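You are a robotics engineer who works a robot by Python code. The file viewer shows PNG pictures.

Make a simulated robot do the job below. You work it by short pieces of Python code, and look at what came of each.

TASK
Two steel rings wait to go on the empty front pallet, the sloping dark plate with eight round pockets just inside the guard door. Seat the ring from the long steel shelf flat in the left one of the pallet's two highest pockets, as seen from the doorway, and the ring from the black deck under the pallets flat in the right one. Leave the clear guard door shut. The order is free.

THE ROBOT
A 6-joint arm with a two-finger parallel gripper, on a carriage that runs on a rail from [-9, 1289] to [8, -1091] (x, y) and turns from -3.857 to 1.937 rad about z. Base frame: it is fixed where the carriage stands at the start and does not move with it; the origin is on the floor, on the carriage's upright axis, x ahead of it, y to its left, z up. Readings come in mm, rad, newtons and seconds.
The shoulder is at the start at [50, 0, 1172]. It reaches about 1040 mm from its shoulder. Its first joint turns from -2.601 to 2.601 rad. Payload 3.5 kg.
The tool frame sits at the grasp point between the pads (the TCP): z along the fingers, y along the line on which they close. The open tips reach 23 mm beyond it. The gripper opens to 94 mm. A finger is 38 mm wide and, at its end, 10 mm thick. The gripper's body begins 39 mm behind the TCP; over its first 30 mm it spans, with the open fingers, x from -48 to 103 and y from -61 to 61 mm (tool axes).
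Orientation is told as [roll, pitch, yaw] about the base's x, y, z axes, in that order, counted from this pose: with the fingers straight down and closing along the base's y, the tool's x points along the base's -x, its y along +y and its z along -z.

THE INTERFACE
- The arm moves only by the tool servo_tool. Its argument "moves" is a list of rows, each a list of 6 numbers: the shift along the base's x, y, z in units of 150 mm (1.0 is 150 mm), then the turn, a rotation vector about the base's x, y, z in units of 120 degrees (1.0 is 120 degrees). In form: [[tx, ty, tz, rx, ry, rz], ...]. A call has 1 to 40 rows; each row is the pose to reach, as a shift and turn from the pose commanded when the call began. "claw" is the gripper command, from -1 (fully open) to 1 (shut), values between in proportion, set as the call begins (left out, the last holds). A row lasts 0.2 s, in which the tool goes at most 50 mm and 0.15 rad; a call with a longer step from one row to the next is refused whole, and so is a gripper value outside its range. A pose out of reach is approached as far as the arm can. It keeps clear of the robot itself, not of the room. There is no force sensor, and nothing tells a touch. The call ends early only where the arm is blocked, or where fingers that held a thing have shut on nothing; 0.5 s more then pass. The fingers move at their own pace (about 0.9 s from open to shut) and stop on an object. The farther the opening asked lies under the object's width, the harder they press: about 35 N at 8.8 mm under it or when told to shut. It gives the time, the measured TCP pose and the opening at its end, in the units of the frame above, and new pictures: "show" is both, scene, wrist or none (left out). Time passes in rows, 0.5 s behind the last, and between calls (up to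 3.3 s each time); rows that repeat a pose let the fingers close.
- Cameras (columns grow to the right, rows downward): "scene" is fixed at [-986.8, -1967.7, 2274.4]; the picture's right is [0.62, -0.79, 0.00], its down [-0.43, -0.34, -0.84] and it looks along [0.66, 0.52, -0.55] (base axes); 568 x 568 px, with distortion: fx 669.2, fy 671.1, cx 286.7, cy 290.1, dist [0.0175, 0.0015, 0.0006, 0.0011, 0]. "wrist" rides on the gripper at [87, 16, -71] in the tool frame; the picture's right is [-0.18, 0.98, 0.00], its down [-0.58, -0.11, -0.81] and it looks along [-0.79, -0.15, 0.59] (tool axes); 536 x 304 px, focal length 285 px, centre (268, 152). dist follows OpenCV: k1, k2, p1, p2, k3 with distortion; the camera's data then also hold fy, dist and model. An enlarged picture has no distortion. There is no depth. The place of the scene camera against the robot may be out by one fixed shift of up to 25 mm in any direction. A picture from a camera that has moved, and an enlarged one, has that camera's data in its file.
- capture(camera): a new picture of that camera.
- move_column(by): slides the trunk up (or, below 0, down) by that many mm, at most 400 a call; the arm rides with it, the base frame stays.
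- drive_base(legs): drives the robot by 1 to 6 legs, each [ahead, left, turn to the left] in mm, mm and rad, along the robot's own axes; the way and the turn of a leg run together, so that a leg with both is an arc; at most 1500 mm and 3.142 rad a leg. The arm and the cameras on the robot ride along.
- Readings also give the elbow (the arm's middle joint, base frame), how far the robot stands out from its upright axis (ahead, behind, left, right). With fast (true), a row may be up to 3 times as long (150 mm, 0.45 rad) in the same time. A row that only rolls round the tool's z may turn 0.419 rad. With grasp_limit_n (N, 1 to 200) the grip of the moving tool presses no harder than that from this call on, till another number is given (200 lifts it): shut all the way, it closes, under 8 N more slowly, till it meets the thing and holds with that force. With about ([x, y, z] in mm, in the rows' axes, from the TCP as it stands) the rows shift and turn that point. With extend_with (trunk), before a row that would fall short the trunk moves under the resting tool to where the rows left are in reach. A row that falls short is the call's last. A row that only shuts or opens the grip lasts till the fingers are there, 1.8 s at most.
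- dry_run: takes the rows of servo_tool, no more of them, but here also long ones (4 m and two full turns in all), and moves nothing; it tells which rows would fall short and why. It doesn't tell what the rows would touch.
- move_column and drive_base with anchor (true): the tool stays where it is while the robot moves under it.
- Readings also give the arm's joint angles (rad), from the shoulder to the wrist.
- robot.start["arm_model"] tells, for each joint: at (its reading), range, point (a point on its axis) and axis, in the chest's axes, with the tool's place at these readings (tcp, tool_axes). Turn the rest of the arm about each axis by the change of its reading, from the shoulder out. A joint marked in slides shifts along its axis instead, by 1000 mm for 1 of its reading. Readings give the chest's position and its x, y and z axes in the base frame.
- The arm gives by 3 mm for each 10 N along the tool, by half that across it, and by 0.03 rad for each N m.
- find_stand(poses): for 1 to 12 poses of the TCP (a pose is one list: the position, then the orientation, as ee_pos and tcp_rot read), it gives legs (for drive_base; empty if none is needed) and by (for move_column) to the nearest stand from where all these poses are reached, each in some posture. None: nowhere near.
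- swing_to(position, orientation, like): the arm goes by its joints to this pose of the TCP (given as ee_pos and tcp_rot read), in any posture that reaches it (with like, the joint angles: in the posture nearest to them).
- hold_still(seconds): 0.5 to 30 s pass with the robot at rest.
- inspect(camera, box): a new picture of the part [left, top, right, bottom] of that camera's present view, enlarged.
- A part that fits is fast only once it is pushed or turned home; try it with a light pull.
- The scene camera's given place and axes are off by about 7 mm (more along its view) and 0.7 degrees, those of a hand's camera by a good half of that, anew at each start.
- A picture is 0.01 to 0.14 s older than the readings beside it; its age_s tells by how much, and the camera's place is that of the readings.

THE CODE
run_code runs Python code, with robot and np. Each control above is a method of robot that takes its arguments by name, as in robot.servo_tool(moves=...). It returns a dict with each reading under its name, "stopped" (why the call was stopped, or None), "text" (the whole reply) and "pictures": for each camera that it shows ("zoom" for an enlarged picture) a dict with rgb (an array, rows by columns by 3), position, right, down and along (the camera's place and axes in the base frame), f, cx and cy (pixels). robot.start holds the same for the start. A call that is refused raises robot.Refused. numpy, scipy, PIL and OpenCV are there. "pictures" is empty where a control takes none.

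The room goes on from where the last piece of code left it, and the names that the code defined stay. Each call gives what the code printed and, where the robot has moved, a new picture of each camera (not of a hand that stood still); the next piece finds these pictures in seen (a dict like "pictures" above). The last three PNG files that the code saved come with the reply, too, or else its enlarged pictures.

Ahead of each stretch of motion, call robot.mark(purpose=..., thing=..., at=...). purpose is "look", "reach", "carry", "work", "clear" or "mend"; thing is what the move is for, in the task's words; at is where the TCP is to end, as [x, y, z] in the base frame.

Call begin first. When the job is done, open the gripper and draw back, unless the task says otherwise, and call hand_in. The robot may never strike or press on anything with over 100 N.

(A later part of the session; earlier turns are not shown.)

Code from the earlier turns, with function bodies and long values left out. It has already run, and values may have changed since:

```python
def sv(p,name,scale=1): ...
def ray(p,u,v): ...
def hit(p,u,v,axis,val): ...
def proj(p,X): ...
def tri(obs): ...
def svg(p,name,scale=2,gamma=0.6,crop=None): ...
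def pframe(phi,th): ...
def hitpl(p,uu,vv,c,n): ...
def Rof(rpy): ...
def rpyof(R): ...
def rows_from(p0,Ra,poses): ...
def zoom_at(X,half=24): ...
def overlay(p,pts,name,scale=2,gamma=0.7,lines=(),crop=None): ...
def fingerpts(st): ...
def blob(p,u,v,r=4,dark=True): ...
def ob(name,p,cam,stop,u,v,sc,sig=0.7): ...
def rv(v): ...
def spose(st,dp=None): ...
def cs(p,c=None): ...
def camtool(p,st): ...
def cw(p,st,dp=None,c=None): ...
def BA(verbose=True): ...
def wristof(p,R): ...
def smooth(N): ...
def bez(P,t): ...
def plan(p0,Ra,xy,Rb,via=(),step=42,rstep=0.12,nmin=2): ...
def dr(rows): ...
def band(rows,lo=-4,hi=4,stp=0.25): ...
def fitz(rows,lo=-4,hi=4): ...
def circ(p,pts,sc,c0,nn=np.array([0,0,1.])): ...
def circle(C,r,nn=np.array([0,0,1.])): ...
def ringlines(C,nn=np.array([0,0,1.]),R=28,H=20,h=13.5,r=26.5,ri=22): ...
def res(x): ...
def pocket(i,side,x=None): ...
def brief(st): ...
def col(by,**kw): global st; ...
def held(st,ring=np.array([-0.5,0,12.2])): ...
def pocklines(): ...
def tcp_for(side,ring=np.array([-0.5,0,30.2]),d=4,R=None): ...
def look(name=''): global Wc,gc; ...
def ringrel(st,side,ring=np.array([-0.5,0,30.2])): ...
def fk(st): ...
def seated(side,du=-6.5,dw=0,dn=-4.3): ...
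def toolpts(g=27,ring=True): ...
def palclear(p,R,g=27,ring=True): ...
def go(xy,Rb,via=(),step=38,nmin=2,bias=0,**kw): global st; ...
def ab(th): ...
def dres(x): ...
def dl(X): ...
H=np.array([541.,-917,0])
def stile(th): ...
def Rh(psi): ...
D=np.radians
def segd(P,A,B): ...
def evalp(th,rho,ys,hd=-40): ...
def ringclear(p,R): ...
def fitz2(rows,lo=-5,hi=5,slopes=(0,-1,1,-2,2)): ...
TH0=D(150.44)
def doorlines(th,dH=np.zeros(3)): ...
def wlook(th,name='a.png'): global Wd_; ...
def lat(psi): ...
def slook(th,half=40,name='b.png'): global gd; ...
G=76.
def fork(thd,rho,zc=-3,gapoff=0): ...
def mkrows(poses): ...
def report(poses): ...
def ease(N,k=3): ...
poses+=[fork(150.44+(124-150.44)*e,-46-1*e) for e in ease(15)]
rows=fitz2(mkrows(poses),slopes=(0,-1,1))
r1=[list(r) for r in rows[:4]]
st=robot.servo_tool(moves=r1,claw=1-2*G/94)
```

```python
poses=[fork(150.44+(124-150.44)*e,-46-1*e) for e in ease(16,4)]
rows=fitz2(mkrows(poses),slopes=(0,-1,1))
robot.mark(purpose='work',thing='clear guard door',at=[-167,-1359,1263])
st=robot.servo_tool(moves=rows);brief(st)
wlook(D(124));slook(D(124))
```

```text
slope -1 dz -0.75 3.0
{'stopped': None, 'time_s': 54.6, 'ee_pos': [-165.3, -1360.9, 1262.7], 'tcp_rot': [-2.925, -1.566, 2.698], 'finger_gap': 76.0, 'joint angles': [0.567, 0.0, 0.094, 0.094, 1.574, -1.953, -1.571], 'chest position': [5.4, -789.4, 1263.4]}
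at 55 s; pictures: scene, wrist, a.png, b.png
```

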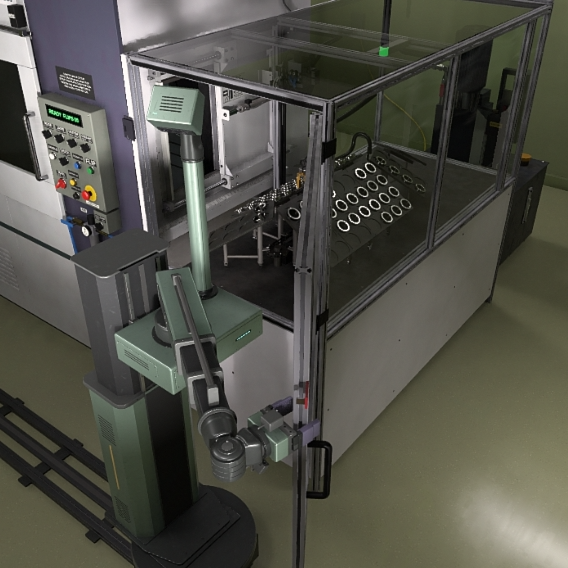

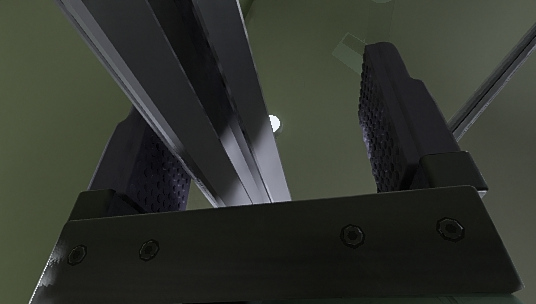

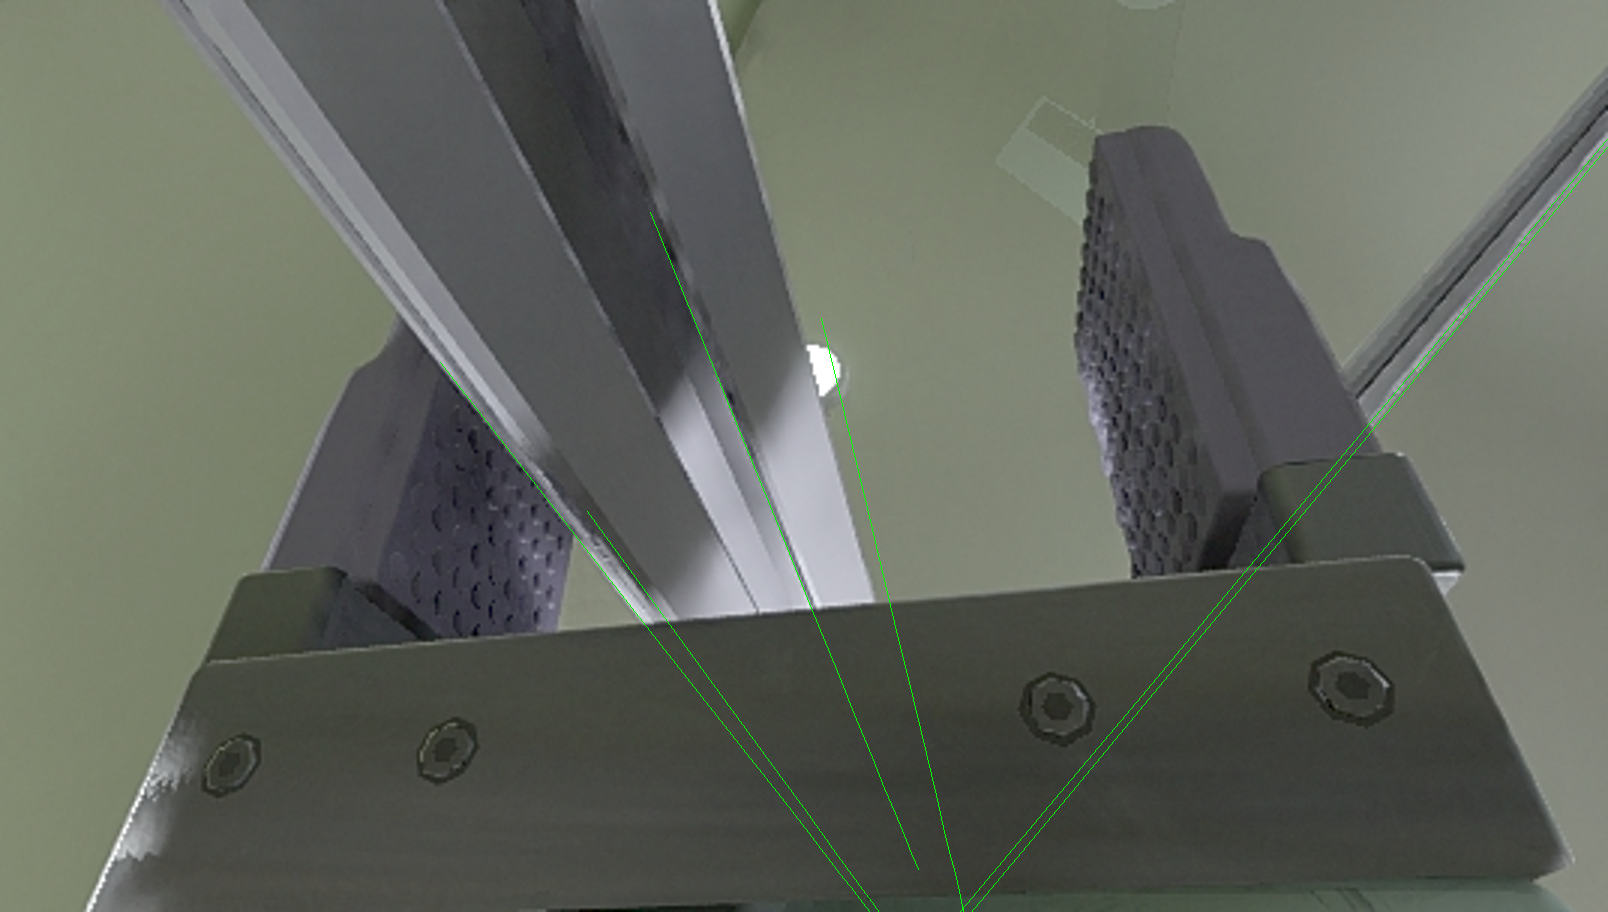

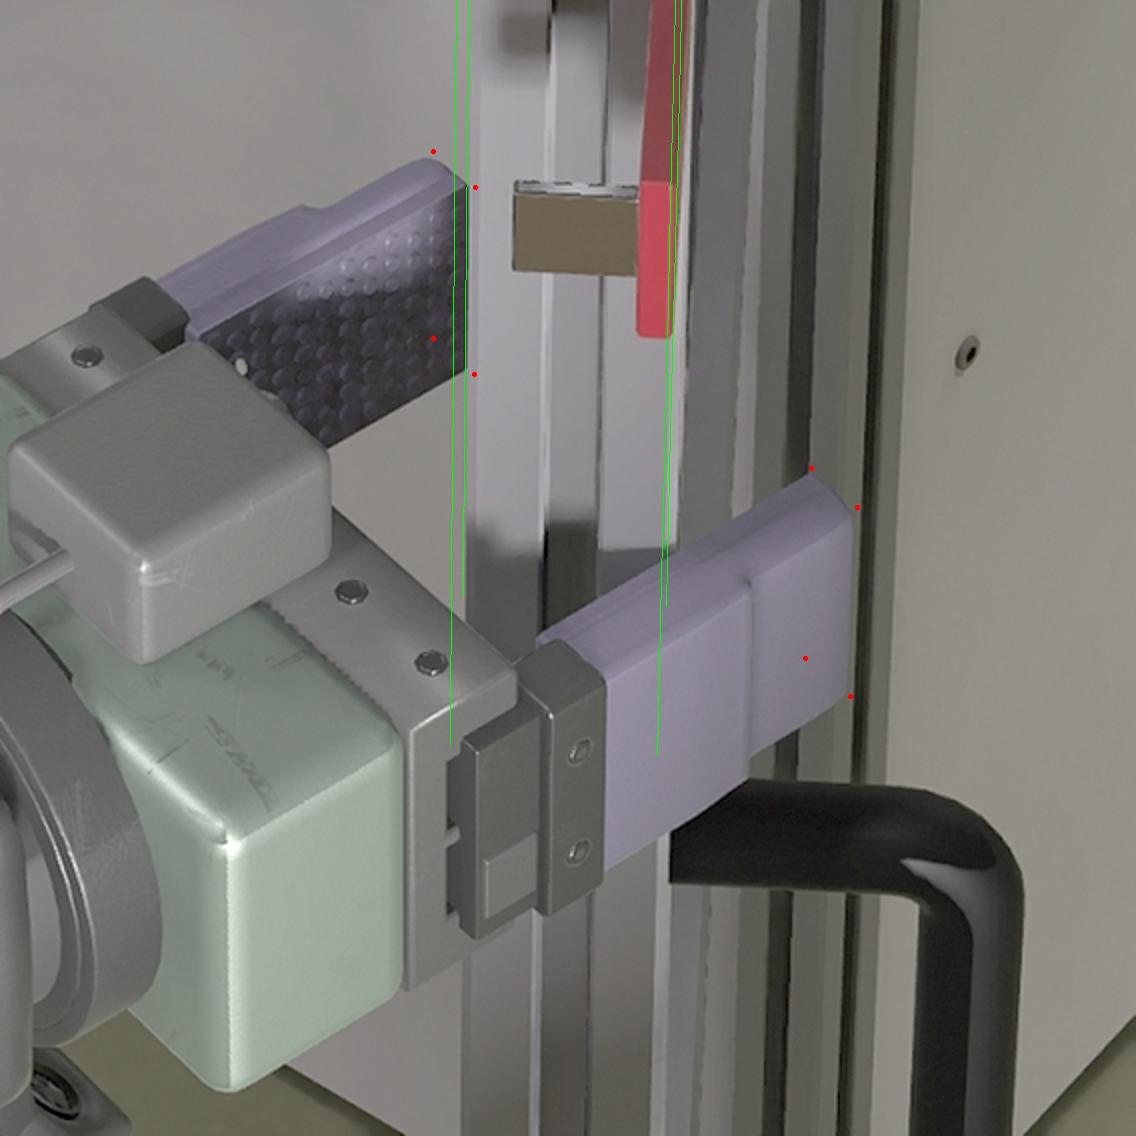

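```python
def back(dy):
    global st
    A=np.array(st['chest axes']);v=np.array([-0.00714*dy,dy,0])
    st=robot.drive_base(legs=[[float(A[0]@v),float(A[1]@v),0]],anchor=True);print(st['text'])
robot.mark(purpose='work',thing='clear guard door',at=[-165,-1361,1263])
back(300)
wlook(D(124));slook(D(124))
```

```text
time_s: 61.2
ee_pos: [-170.5, -1358.3, 1263.1]
tcp_rot: [-2.687, -1.568, 2.456]
finger_gap: 75.9
joint angles: [0.361, 0.0, 0.225, 0.225, 1.573, -1.749, -1.571]
elbow: [-297.5, -1229.0, 1261.6]
trunk travel left (down, up): [-788.0, 182.0]
robot x, y, heading: [2.7, -490.1, -1.623]
stands out: [930.0, 1991.0, 220.0, 344.0]
chest position: [4.4, -488.9, 1262.9]
chest axes: [[-0.0479, -0.9989, 0.0], [0.9989, -0.0479, -0.0004], [0.0004, -0.0001, 1.0]]
at 61 s; pictures: scene, wrist, a.png, b.png
```

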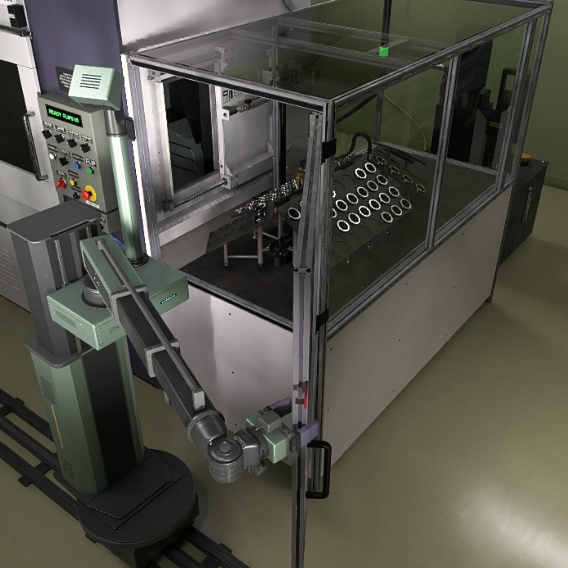

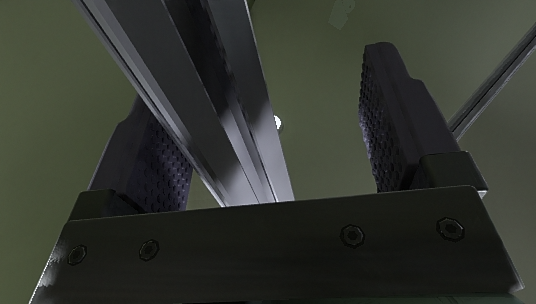

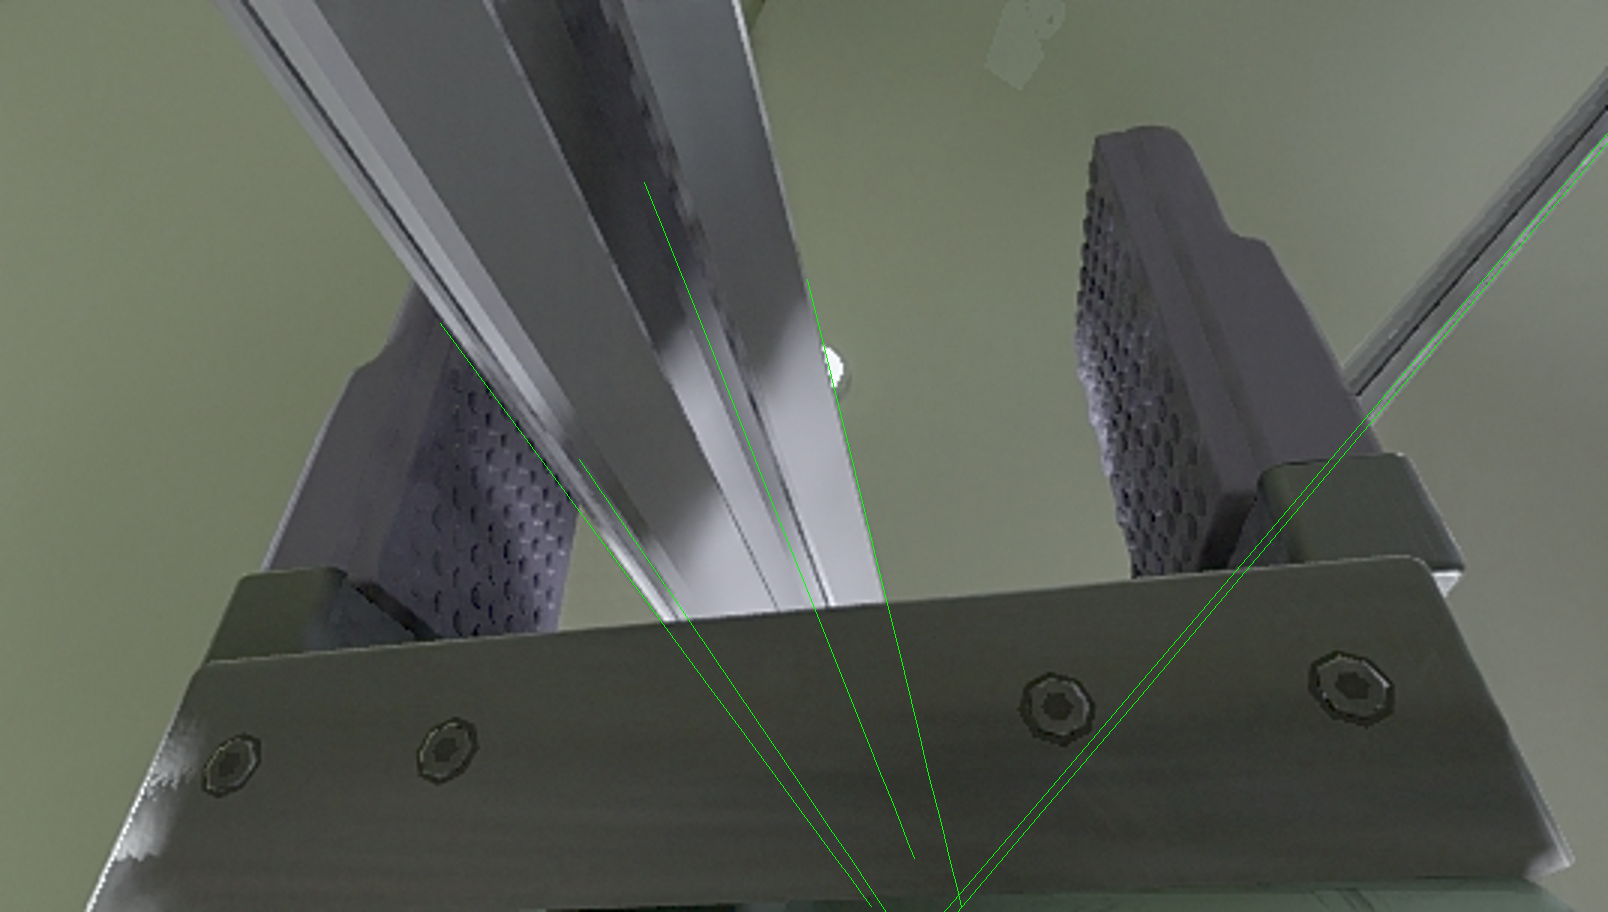

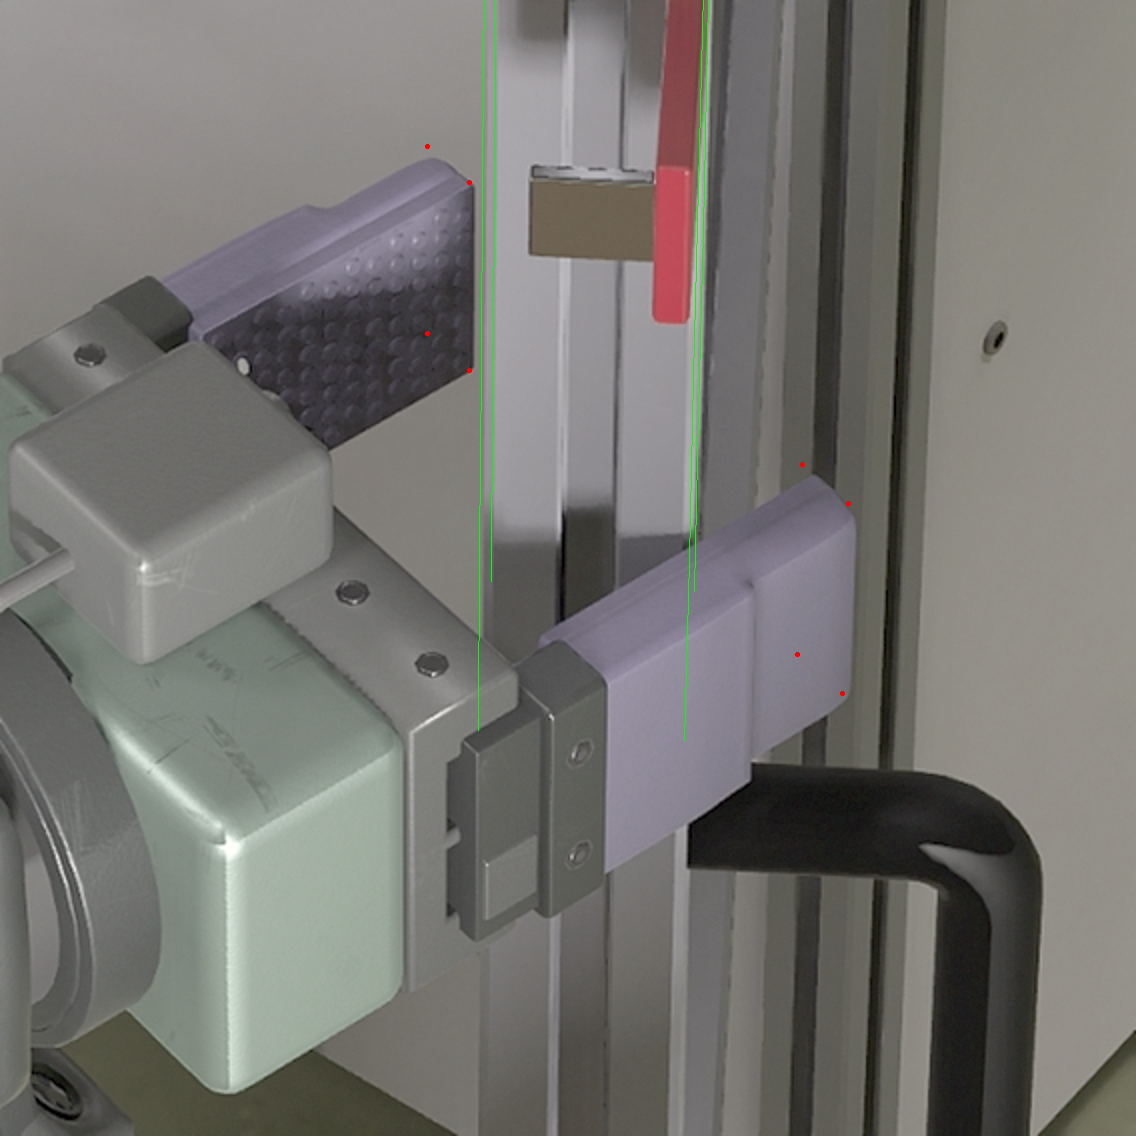

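```python
poses=[fork(124+(85-124)*e,-47+2*e,-3-2*e) for e in ease(19,3)]
report(poses);rows=fitz2(mkrows(poses),slopes=(0,-1,1))
print(evalp(85,-45,-489,-92.7))
robot.mark(purpose='work',thing='clear guard door',at=[float(poses[-1][0][0]),float(poses[-1][0][1]),1263])
st=robot.servo_tool(moves=rows);brief(st)
wlook(D(85));slook(D(85))
```

```text
[ -171. -1351.] step 7 r 844 pitch 100.2
[ -180. -1336.] step 18 r 830 pitch 100.1
[ -193. -1313.] step 27 r 810 pitch 99.9
[ -209. -1281.] step 35 r 782 pitch 99.8
[ -224. -1249.] step 35 r 755 pitch 99.7
[ -237. -1216.] step 35 r 727 pitch 99.7
[ -249. -1183.] step 35 r 700 pitch 99.8
[ -260. -1149.] step 35 r 672 pitch 100.0
[ -269. -1115.] step 35 r 644 pitch 100.3
[ -276. -1080.] step 35 r 617 pitch 100.7
[ -283. -1046.] step 35 r 590 pitch 101.2
[ -287. -1010.] step 35 r 563 pitch 101.9
[-290. -975.] step 35 r 536 pitch 102.8
[-292. -940.] step 35 r 510 pitch 104.0
[-292. -904.] step 35 r 484 pitch 105.3
[-291. -869.] step 35 r 460 pitch 106.9
[-289. -843.] step 27 r 442 pitch 108.3
[-287. -825.] step 18 r 430 pitch 109.4
[-286. -816.] step 9 r 424 pitch 109.9
slope -1 dz -2.5 -0.25
{'th': 85, 'rho': -45, 'r': 441, 'az': -160, 'pitch': 110, 'clear': 175}
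{'stopped': None, 'time_s': 65.5, 'ee_pos': [-287.2, -815.6, 1261.6], 'tcp_rot': [0.165, -1.569, -1.037], 'finger_gap': 75.9, 'joint angles': [1.173, 0.0, 0.012, 0.012, 1.569, -1.918, -1.571], 'chest position': [1.6, -489.2, 1263.3]}
at 66 s; pictures: scene, wrist, a.png, b.png
```

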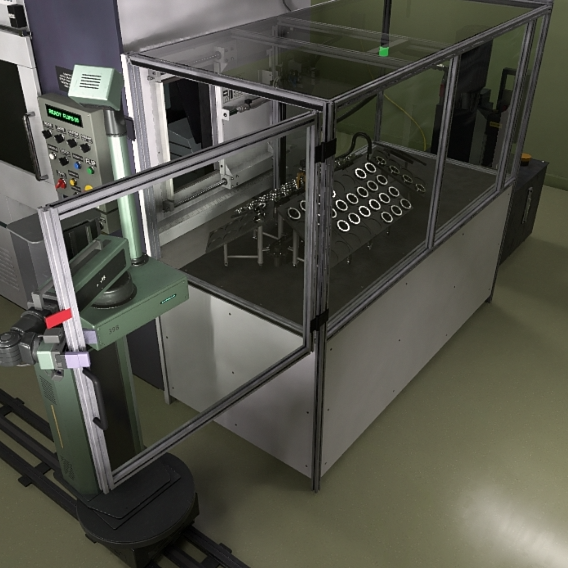

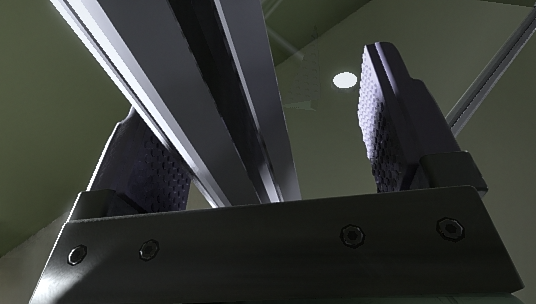

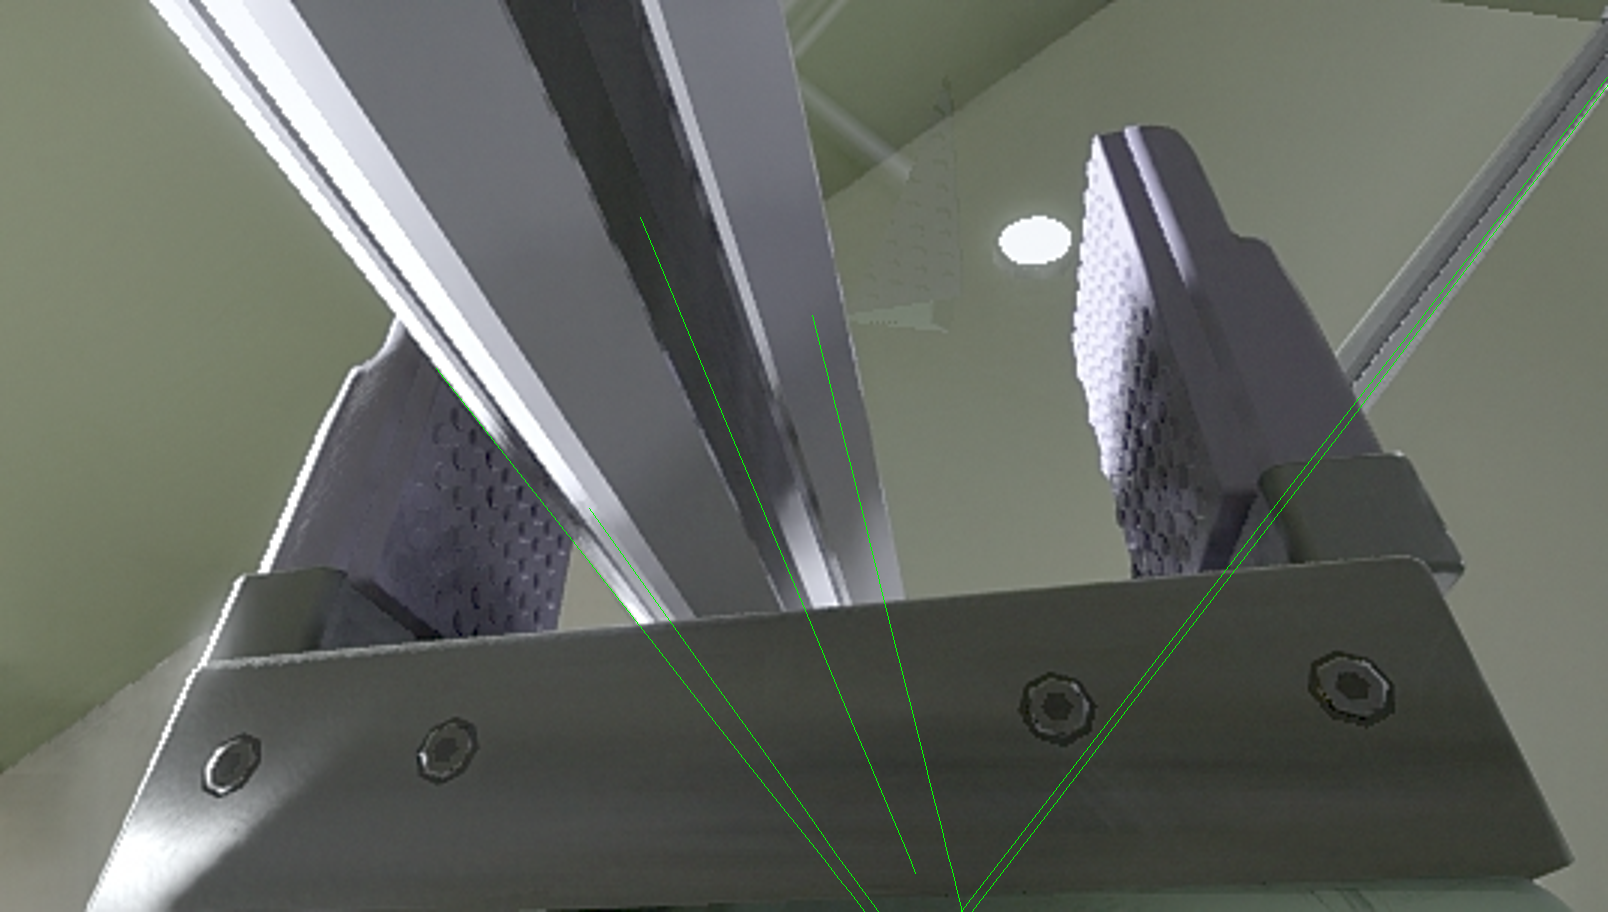

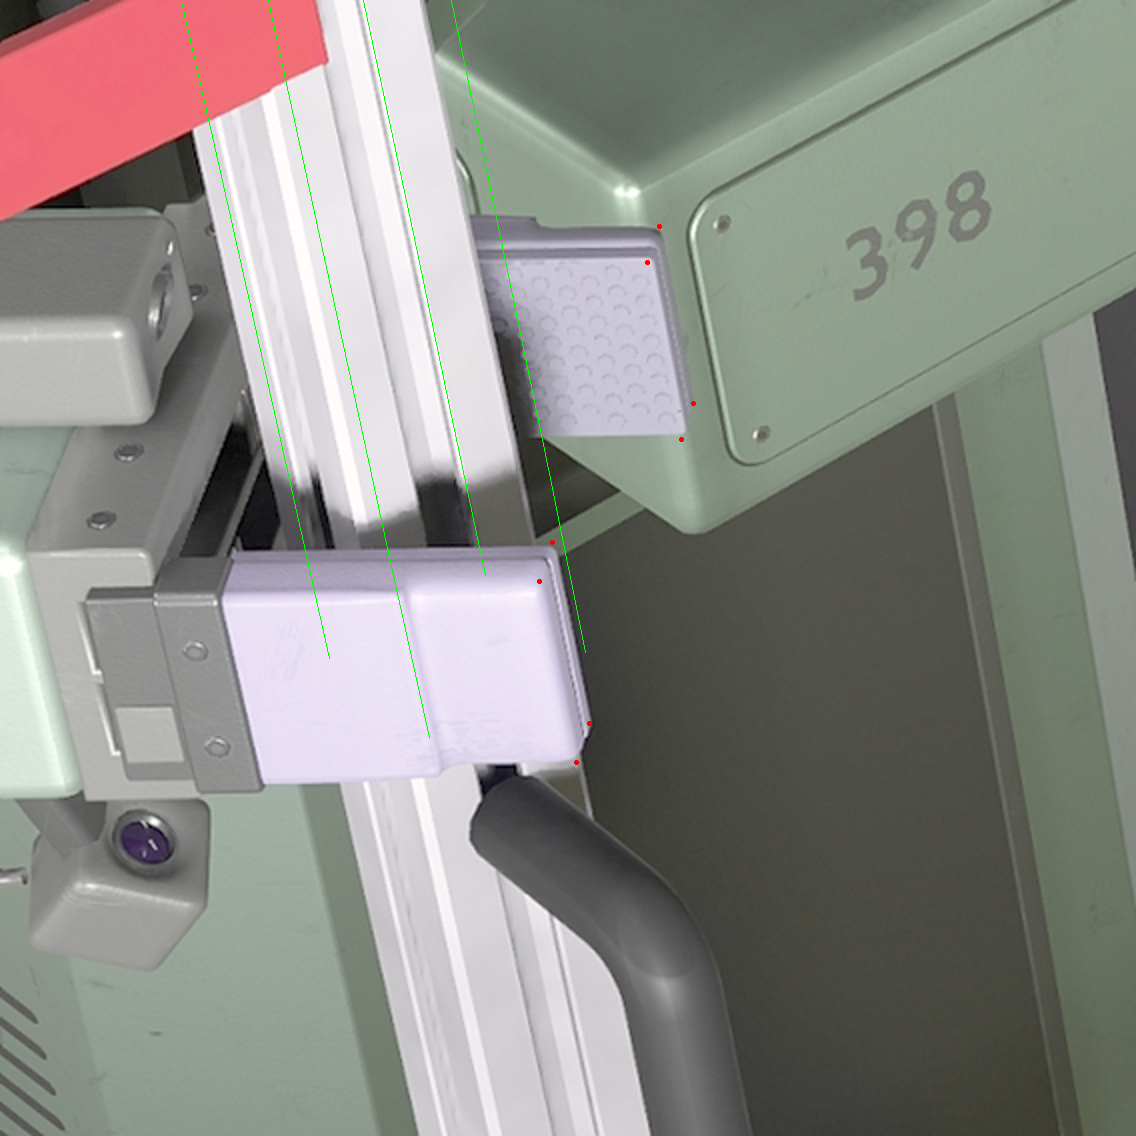

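```python
t85=zoom_at(stile(D(85))+[0,0,1635],20)
hh=zoom_at(H+[0,0,1500],25)
def toplines(th): 
    a,b=ab(th);c=stile(th)+[0,0,1635];return [np.array([c+i*a+j*b for i,j in[(-15,-15),(15,-15),(15,15),(-15,15),(-15,-15)]])]
overlay(cs(t85),[],'c.png',2,0.8,lines=toplines(D(85)))
robot.mark(purpose='work',thing='clear guard door',at=[-287,-816,1263])
back(590)
wlook(D(85));overlay(cs(hh),[],'b.png',2,0.5,lines=[np.array([H+[0,0,1400],H+[0,0,1600]])])
```

```text
time_s: 77.6
ee_pos: [-287.6, -821.7, 1262.4]
tcp_rot: [0.192, -1.569, -1.066]
finger_gap: 75.9
joint angles: [0.445, 0.0, 0.218, 0.218, 1.569, -1.192, -1.569]
elbow: [-354.2, -601.2, 1260.6]
trunk travel left (down, up): [-788.0, 182.0]
robot x, y, heading: [3.0, 101.2, -1.62]
stands out: [1402.0, 1407.0, 220.0, 412.0]
chest position: [-1.2, 97.3, 1261.8]
chest axes: [[-0.0481, -0.9988, 0.0], [0.9988, -0.0481, 0.0001], [-0.0001, 0.0, 1.0]]
at 78 s; pictures: scene, wrist, c.png, a.png, b.png
```

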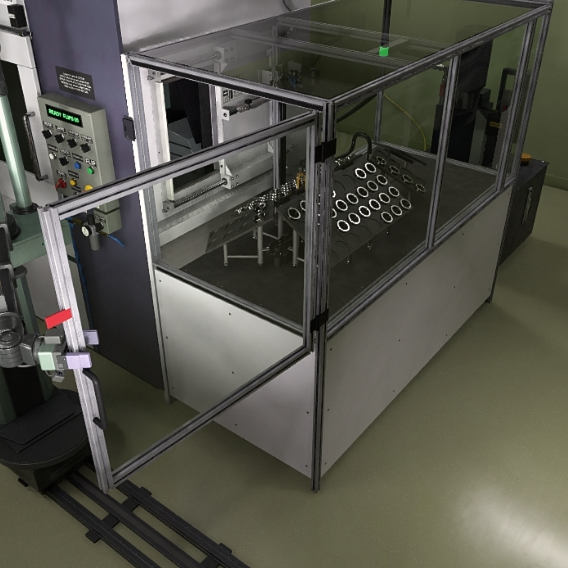

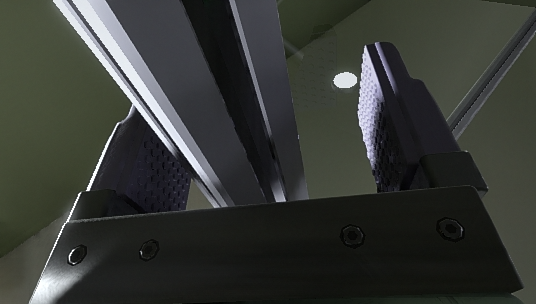

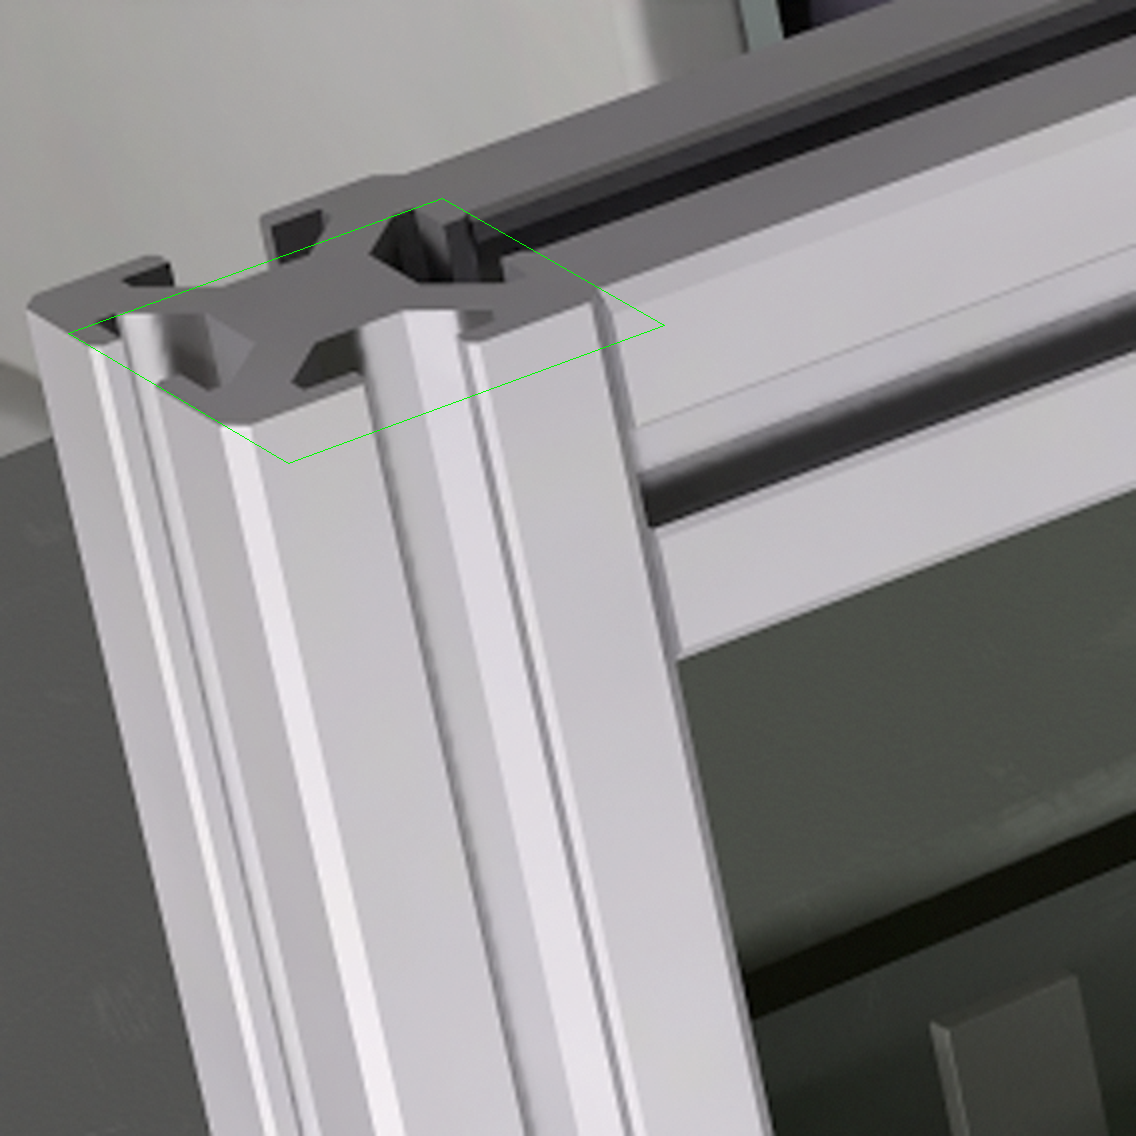

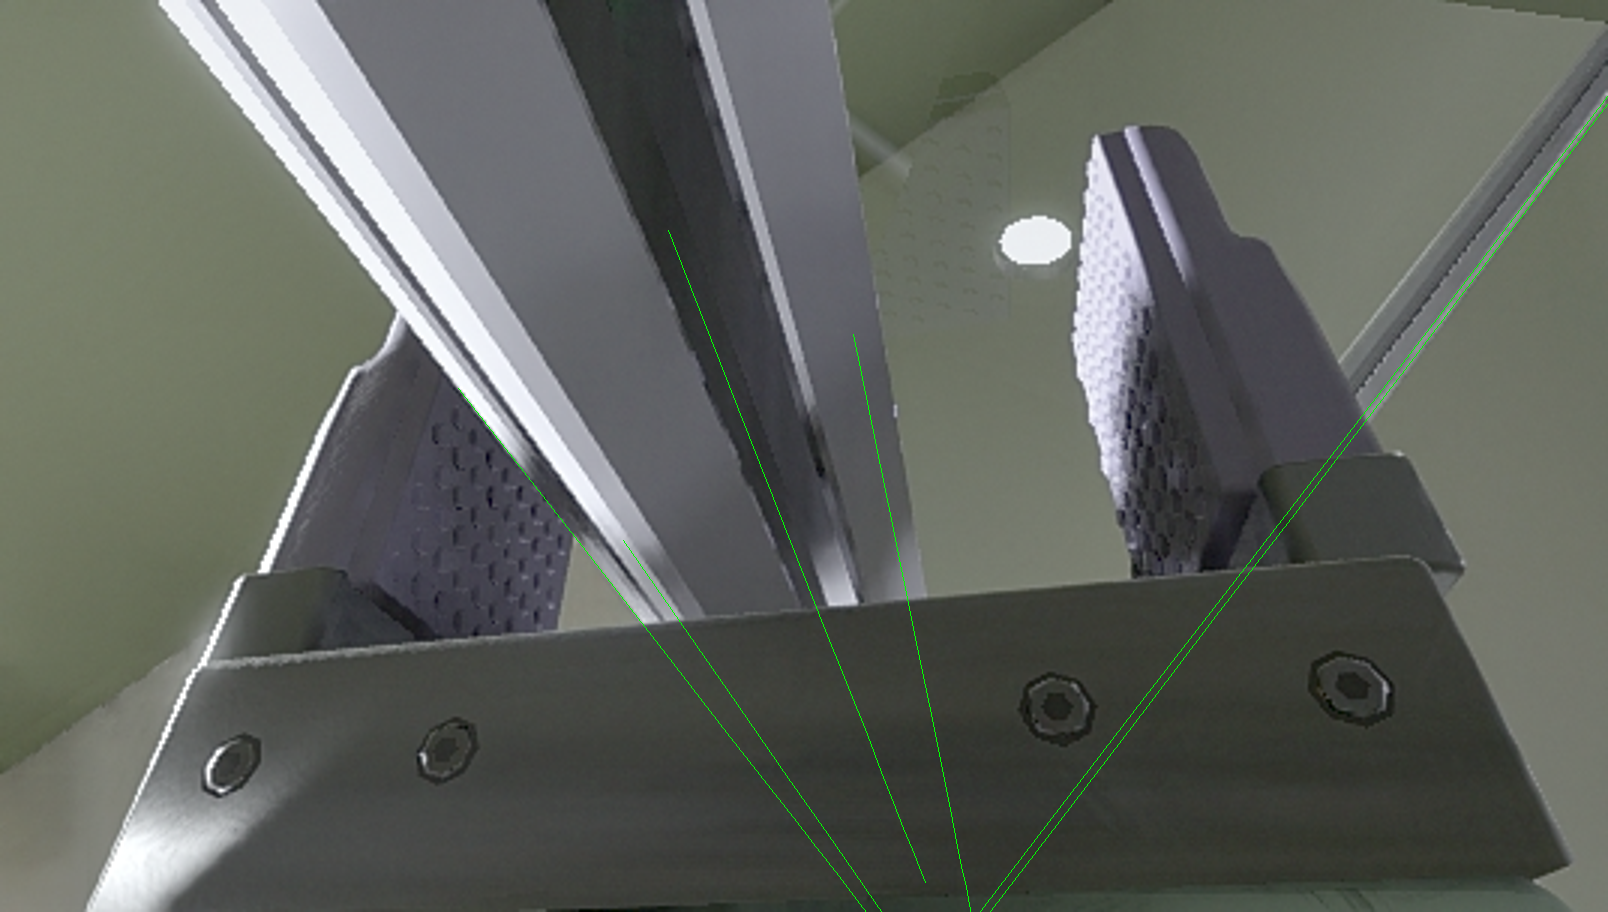

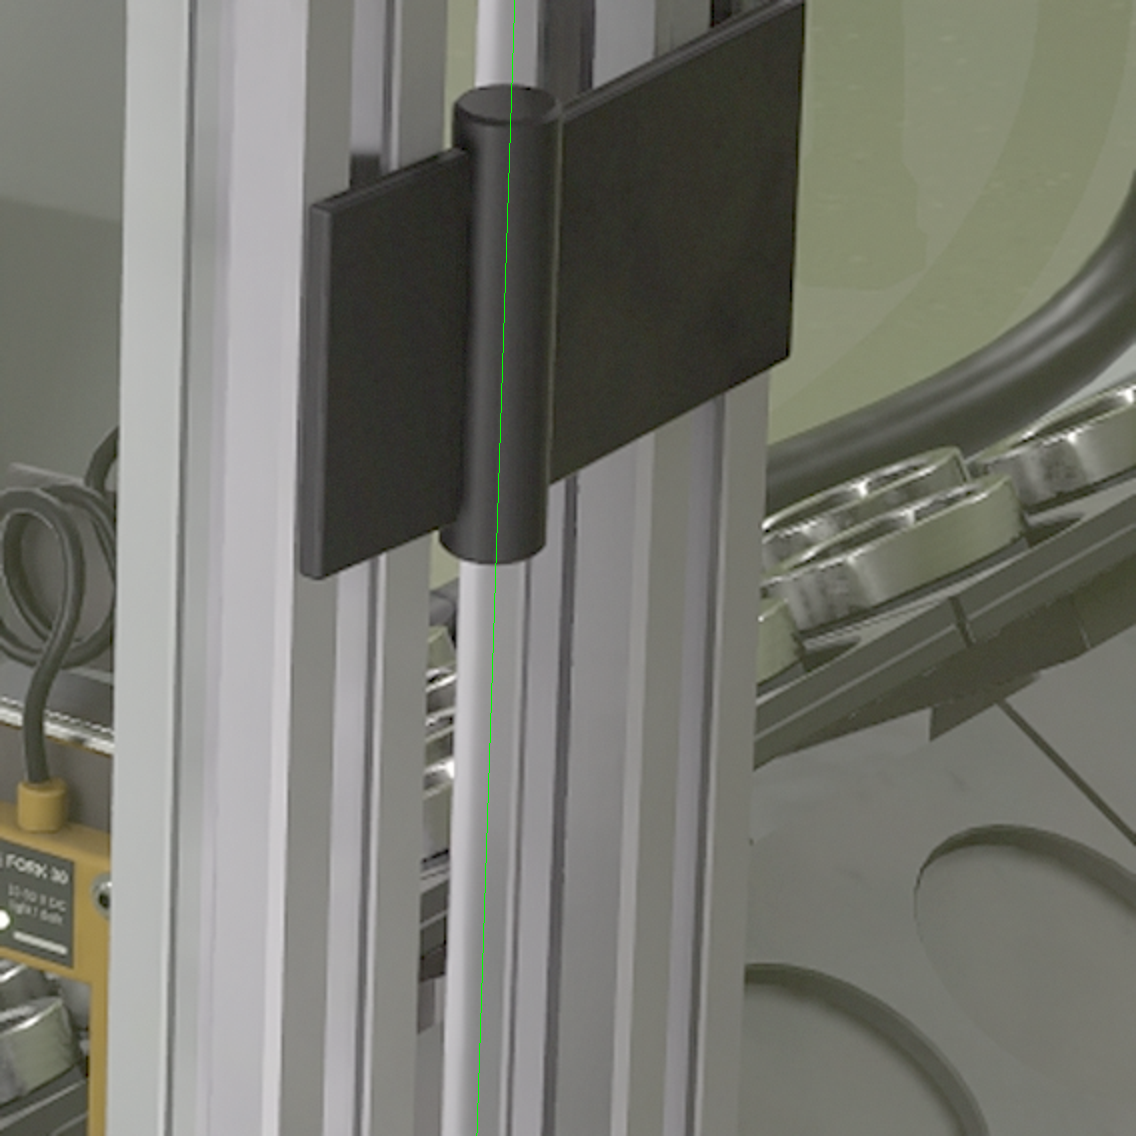

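```python
c85=hit(cs(t85),314/2,300/2,2,1635);a,b=ab(D(85));print(c85,(c85-stile(D(85)))@a,(c85-stile(D(85)))@b)
def sched(th):
    rho=np.interp(th,[0,4,20,34,42,56],[80,76,38,10,0,-10]);zc=np.interp(th,[30,42,56],[22,17,0]);return th,rho,zc
for ys in(470,500):
    print(ys,[(th,round(np.linalg.norm(wristof(*fork(*sched(th)))[:2]-[-6,ys-50]))) for th in range(56,-1,-4)])
print([tuple(wristof(*fork(*sched(th)))[:2].round()) for th in range(56,-1,-4)])
poses=[fork(85.3+(56-85.3)*e,-45+35*e,-5+5*e) for e in ease(16,3)]
report(poses);rows=fitz2(mkrows(poses),slopes=(0,-1,1))
robot.mark(purpose='work',thing='clear guard door',at=[float(poses[-1][0][0]),float(poses[-1][0][1]),1263])
st=robot.servo_tool(moves=rows);brief(st)
wlook(D(56))
```

```text
[-301.537 -816.384 1635.   ] 0.10060951987268581 -6.800722707325093
470 [(56, 756), (52, 694), (48, 634), (44, 577), (40, 527), (36, 486), (32, 454), (28, 433), (24, 422), (20, 420), (16, 431), (12, 452), (8, 483), (4, 521), (0, 556)]
500 [(56, 784), (52, 723), (48, 663), (44, 606), (40, 557), (36, 516), (32, 484), (28, 463), (24, 452), (20, 449), (16, 459), (12, 479), (8, 508), (4, 545), (0, 579)]
[(np.float64(-260.0), np.float64(-292.0)), (np.float64(-225.0), np.float64(-239.0)), (np.float64(-186.0), np.float64(-188.0)), (np.float64(-143.0), np.float64(-140.0)), (np.float64(-101.0), np.float64(-99.0)), (np.float64(-58.0), np.float64(-63.0)), (np.float64(-17.0), np.float64(-34.0)), (np.float64(23.0), np.float64(-12.0)), (np.float64(66.0), np.float64(4.0)), (np.float64(111.0), np.float64(16.0)), (np.float64(155.0), np.float64(20.0)), (np.float64(201.0), np.float64(18.0)), (np.float64(250.0), np.float64(11.0)), (np.float64(301.0), np.float64(-0.0)), (np.float64(361.0), np.float64(1.0))]
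[-286. -812.] step 10 r 828 pitch 68.8
[-284. -795.] step 17 r 813 pitch 69.5
[-280. -770.] step 25 r 790 pitch 70.5
[-274. -737.] step 34 r 760 pitch 71.8
[-267. -704.] step 34 r 729 pitch 73.1
[-259. -671.] step 34 r 698 pitch 74.4
[-249. -639.] step 34 r 667 pitch 75.6
[-238. -607.] step 34 r 635 pitch 76.8
[-226. -575.] step 34 r 603 pitch 77.9
[-212. -544.] step 34 r 571 pitch 79.1
[-197. -514.] step 34 r 539 pitch 80.1
[-181. -484.] step 34 r 507 pitch 81.1
[-164. -454.] step 34 r 474 pitch 82.0
[-151. -433.] step 25 r 450 pitch 82.6
[-141. -418.] step 17 r 434 pitch 82.9
[-137. -411.] step 9 r 425 pitch 83.1
slope -1 dz -1.75 2.0
{'stopped': None, 'time_s': 81.1, 'ee_pos': [-136.7, -411.5, 1262.7], 'tcp_rot': [0.667, -1.568, -1.438], 'finger_gap': 75.9, 'joint angles': [0.602, 0.0, 0.012, 0.012, 1.571, -1.45, -1.571], 'chest position': [-1.0, 97.4, 1261.8]}
at 81 s; pictures: scene, wrist, a.png
```

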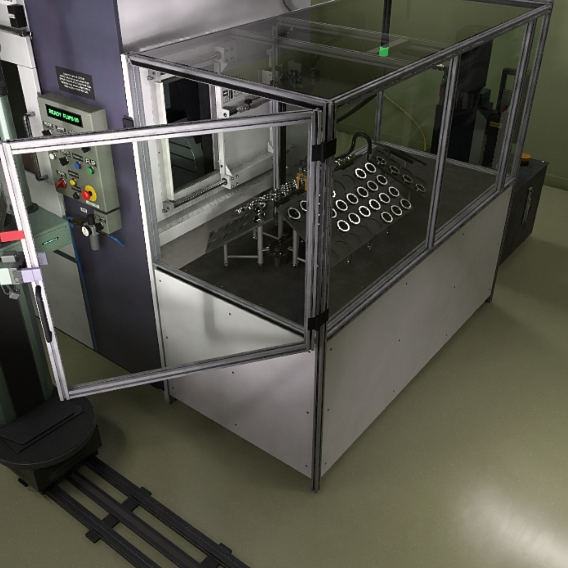

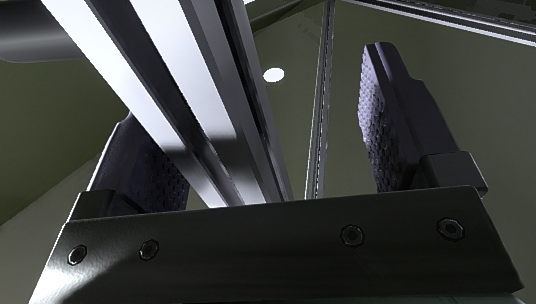

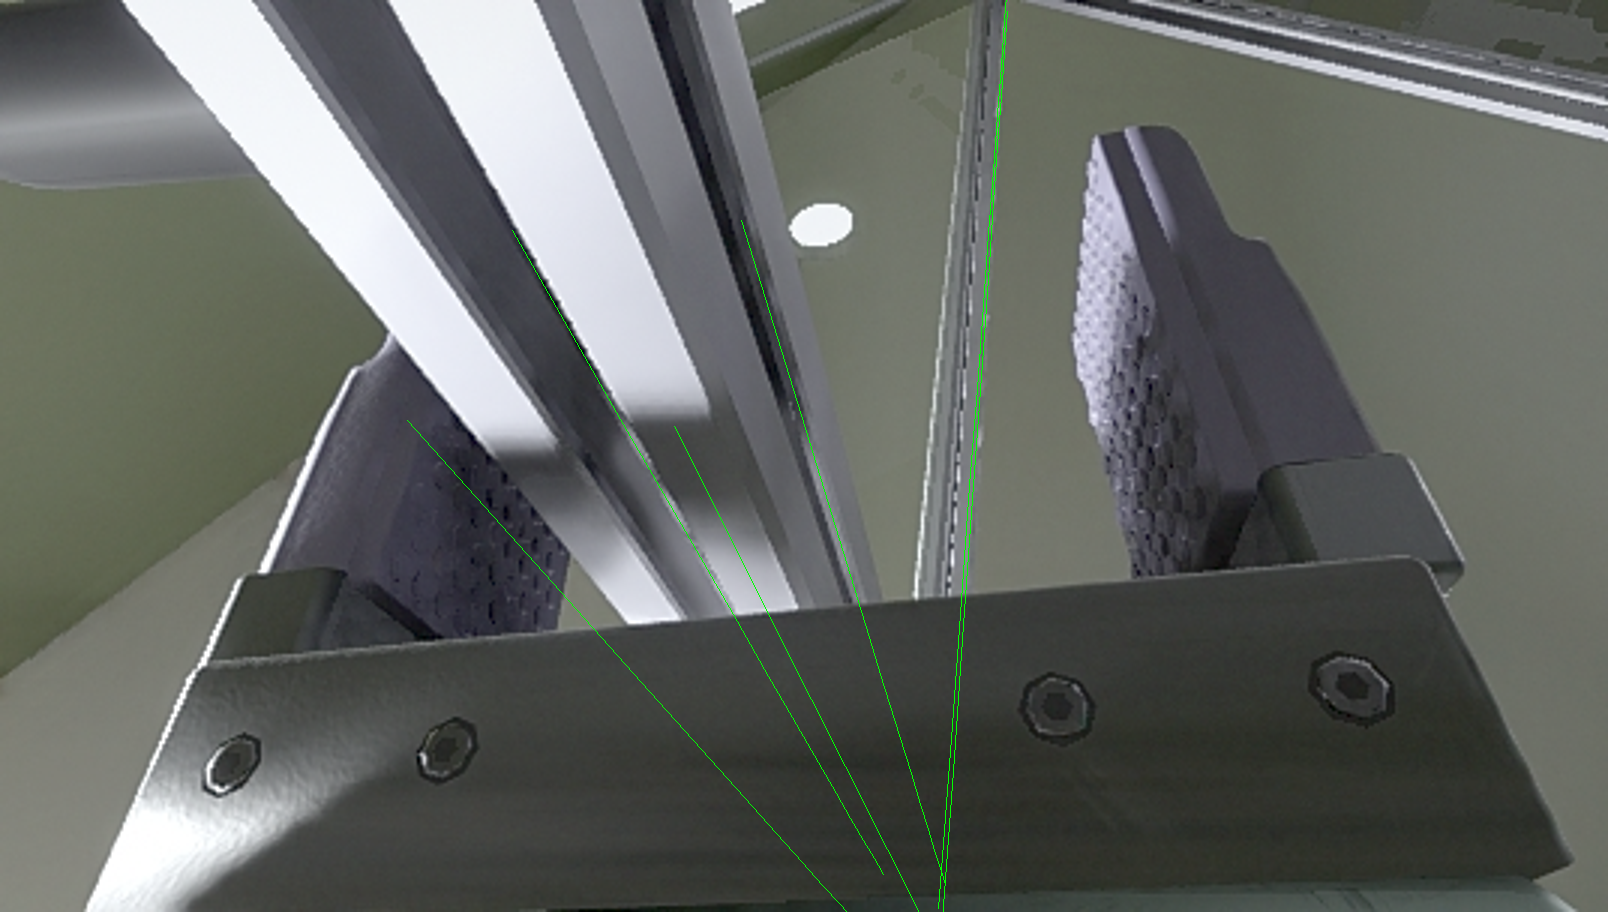

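```python
robot.mark(purpose='work',thing='clear guard door',at=[-137,-411,1263])
back(395)
wlook(D(55.6))
v=np.array([8,15,22]+[29]*20+[27,25,23,21,19,17,15,13,11,9,7,5,4]);e=np.cumsum(v)/v.sum()
ths=55.7+(0.5-55.7)*e
poses=[fork(*sched(t)) for t in ths]
report(poses);rows=fitz2(mkrows(poses),slopes=(0,-1,1))
```

```text
time_s: 89.5
ee_pos: [-133.4, -410.7, 1264.0]
tcp_rot: [1.086, -1.57, -1.852]
finger_gap: 75.9
joint angles: [0.284, 0.0, 0.188, 0.188, 1.571, -1.134, -1.571]
elbow: [-224.5, -195.6, 1264.2]
trunk travel left (down, up): [-788.0, 182.0]
robot x, y, heading: [-4.7, 494.9, -1.617]
stands out: [1798.0, 1011.0, 220.0, 270.0]
chest position: [-4.5, 493.6, 1262.6]
chest axes: [[-0.0441, -0.999, 0.0], [0.999, -0.0441, 0.0001], [-0.0001, 0.0, 1.0]]
[-130. -401.] step 11 r 765 pitch 64.5
[-122. -388.] step 15 r 749 pitch 64.0
[-109. -369.] step 22 r 727 pitch 63.0
[ -92. -345.] step 30 r 697 pitch 61.7
[ -74. -322.] step 29 r 668 pitch 60.2
[ -55. -299.] step 29 r 640 pitch 58.5
[ -36. -277.] step 29 r 612 pitch 56.6
[ -16. -255.] step 29 r 585 pitch 54.6
[   5. -235.] step 29 r 561 pitch 52.9
[  26. -216.] step 28 r 540 pitch 51.7
[  48. -198.] step 29 r 520 pitch 50.2
[  71. -180.] step 29 r 501 pitch 48.5
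[  93. -163.] step 28 r 485 pitch 47.3
[ 116. -147.] step 28 r 473 pitch 47.1
[ 139. -132.] step 28 r 462 pitch 46.7
[ 163. -118.] step 28 r 454 pitch 46.1
[ 187. -105.] step 28 r 448 pitch 45.3
[212. -94.] step 28 r 445 pitch 44.4
[237. -83.] step 27 r 443 pitch 43.4
[263. -73.] step 27 r 444 pitch 42.6
[288. -64.] step 27 r 448 pitch 42.6
[314. -56.] step 27 r 455 pitch 42.7
[339. -49.] step 27 r 464 pitch 42.8
[364. -43.] step 25 r 475 pitch 43.0
[386. -39.] step 23 r 486 pitch 43.3
[407. -36.] step 21 r 498 pitch 43.6
[427. -34.] step 19 r 510 pitch 44.0
[444. -32.] step 18 r 521 pitch 44.4
[460. -31.] step 16 r 532 pitch 44.9
[474. -30.] step 14 r 542 pitch 45.0
[487. -29.] step 13 r 549 pitch 43.8
[498. -29.] step 11 r 555 pitch 42.9
[507. -29.] step 9 r 561 pitch 42.1
[514. -29.] step 7 r 565 pitch 41.6
[519. -29.] step 5 r 568 pitch 41.2
[523. -29.] step 4 r 570 pitch 40.9
slope -1 dz -2.25 0.25
at 89 s; pictures: scene, wrist, a.png
```

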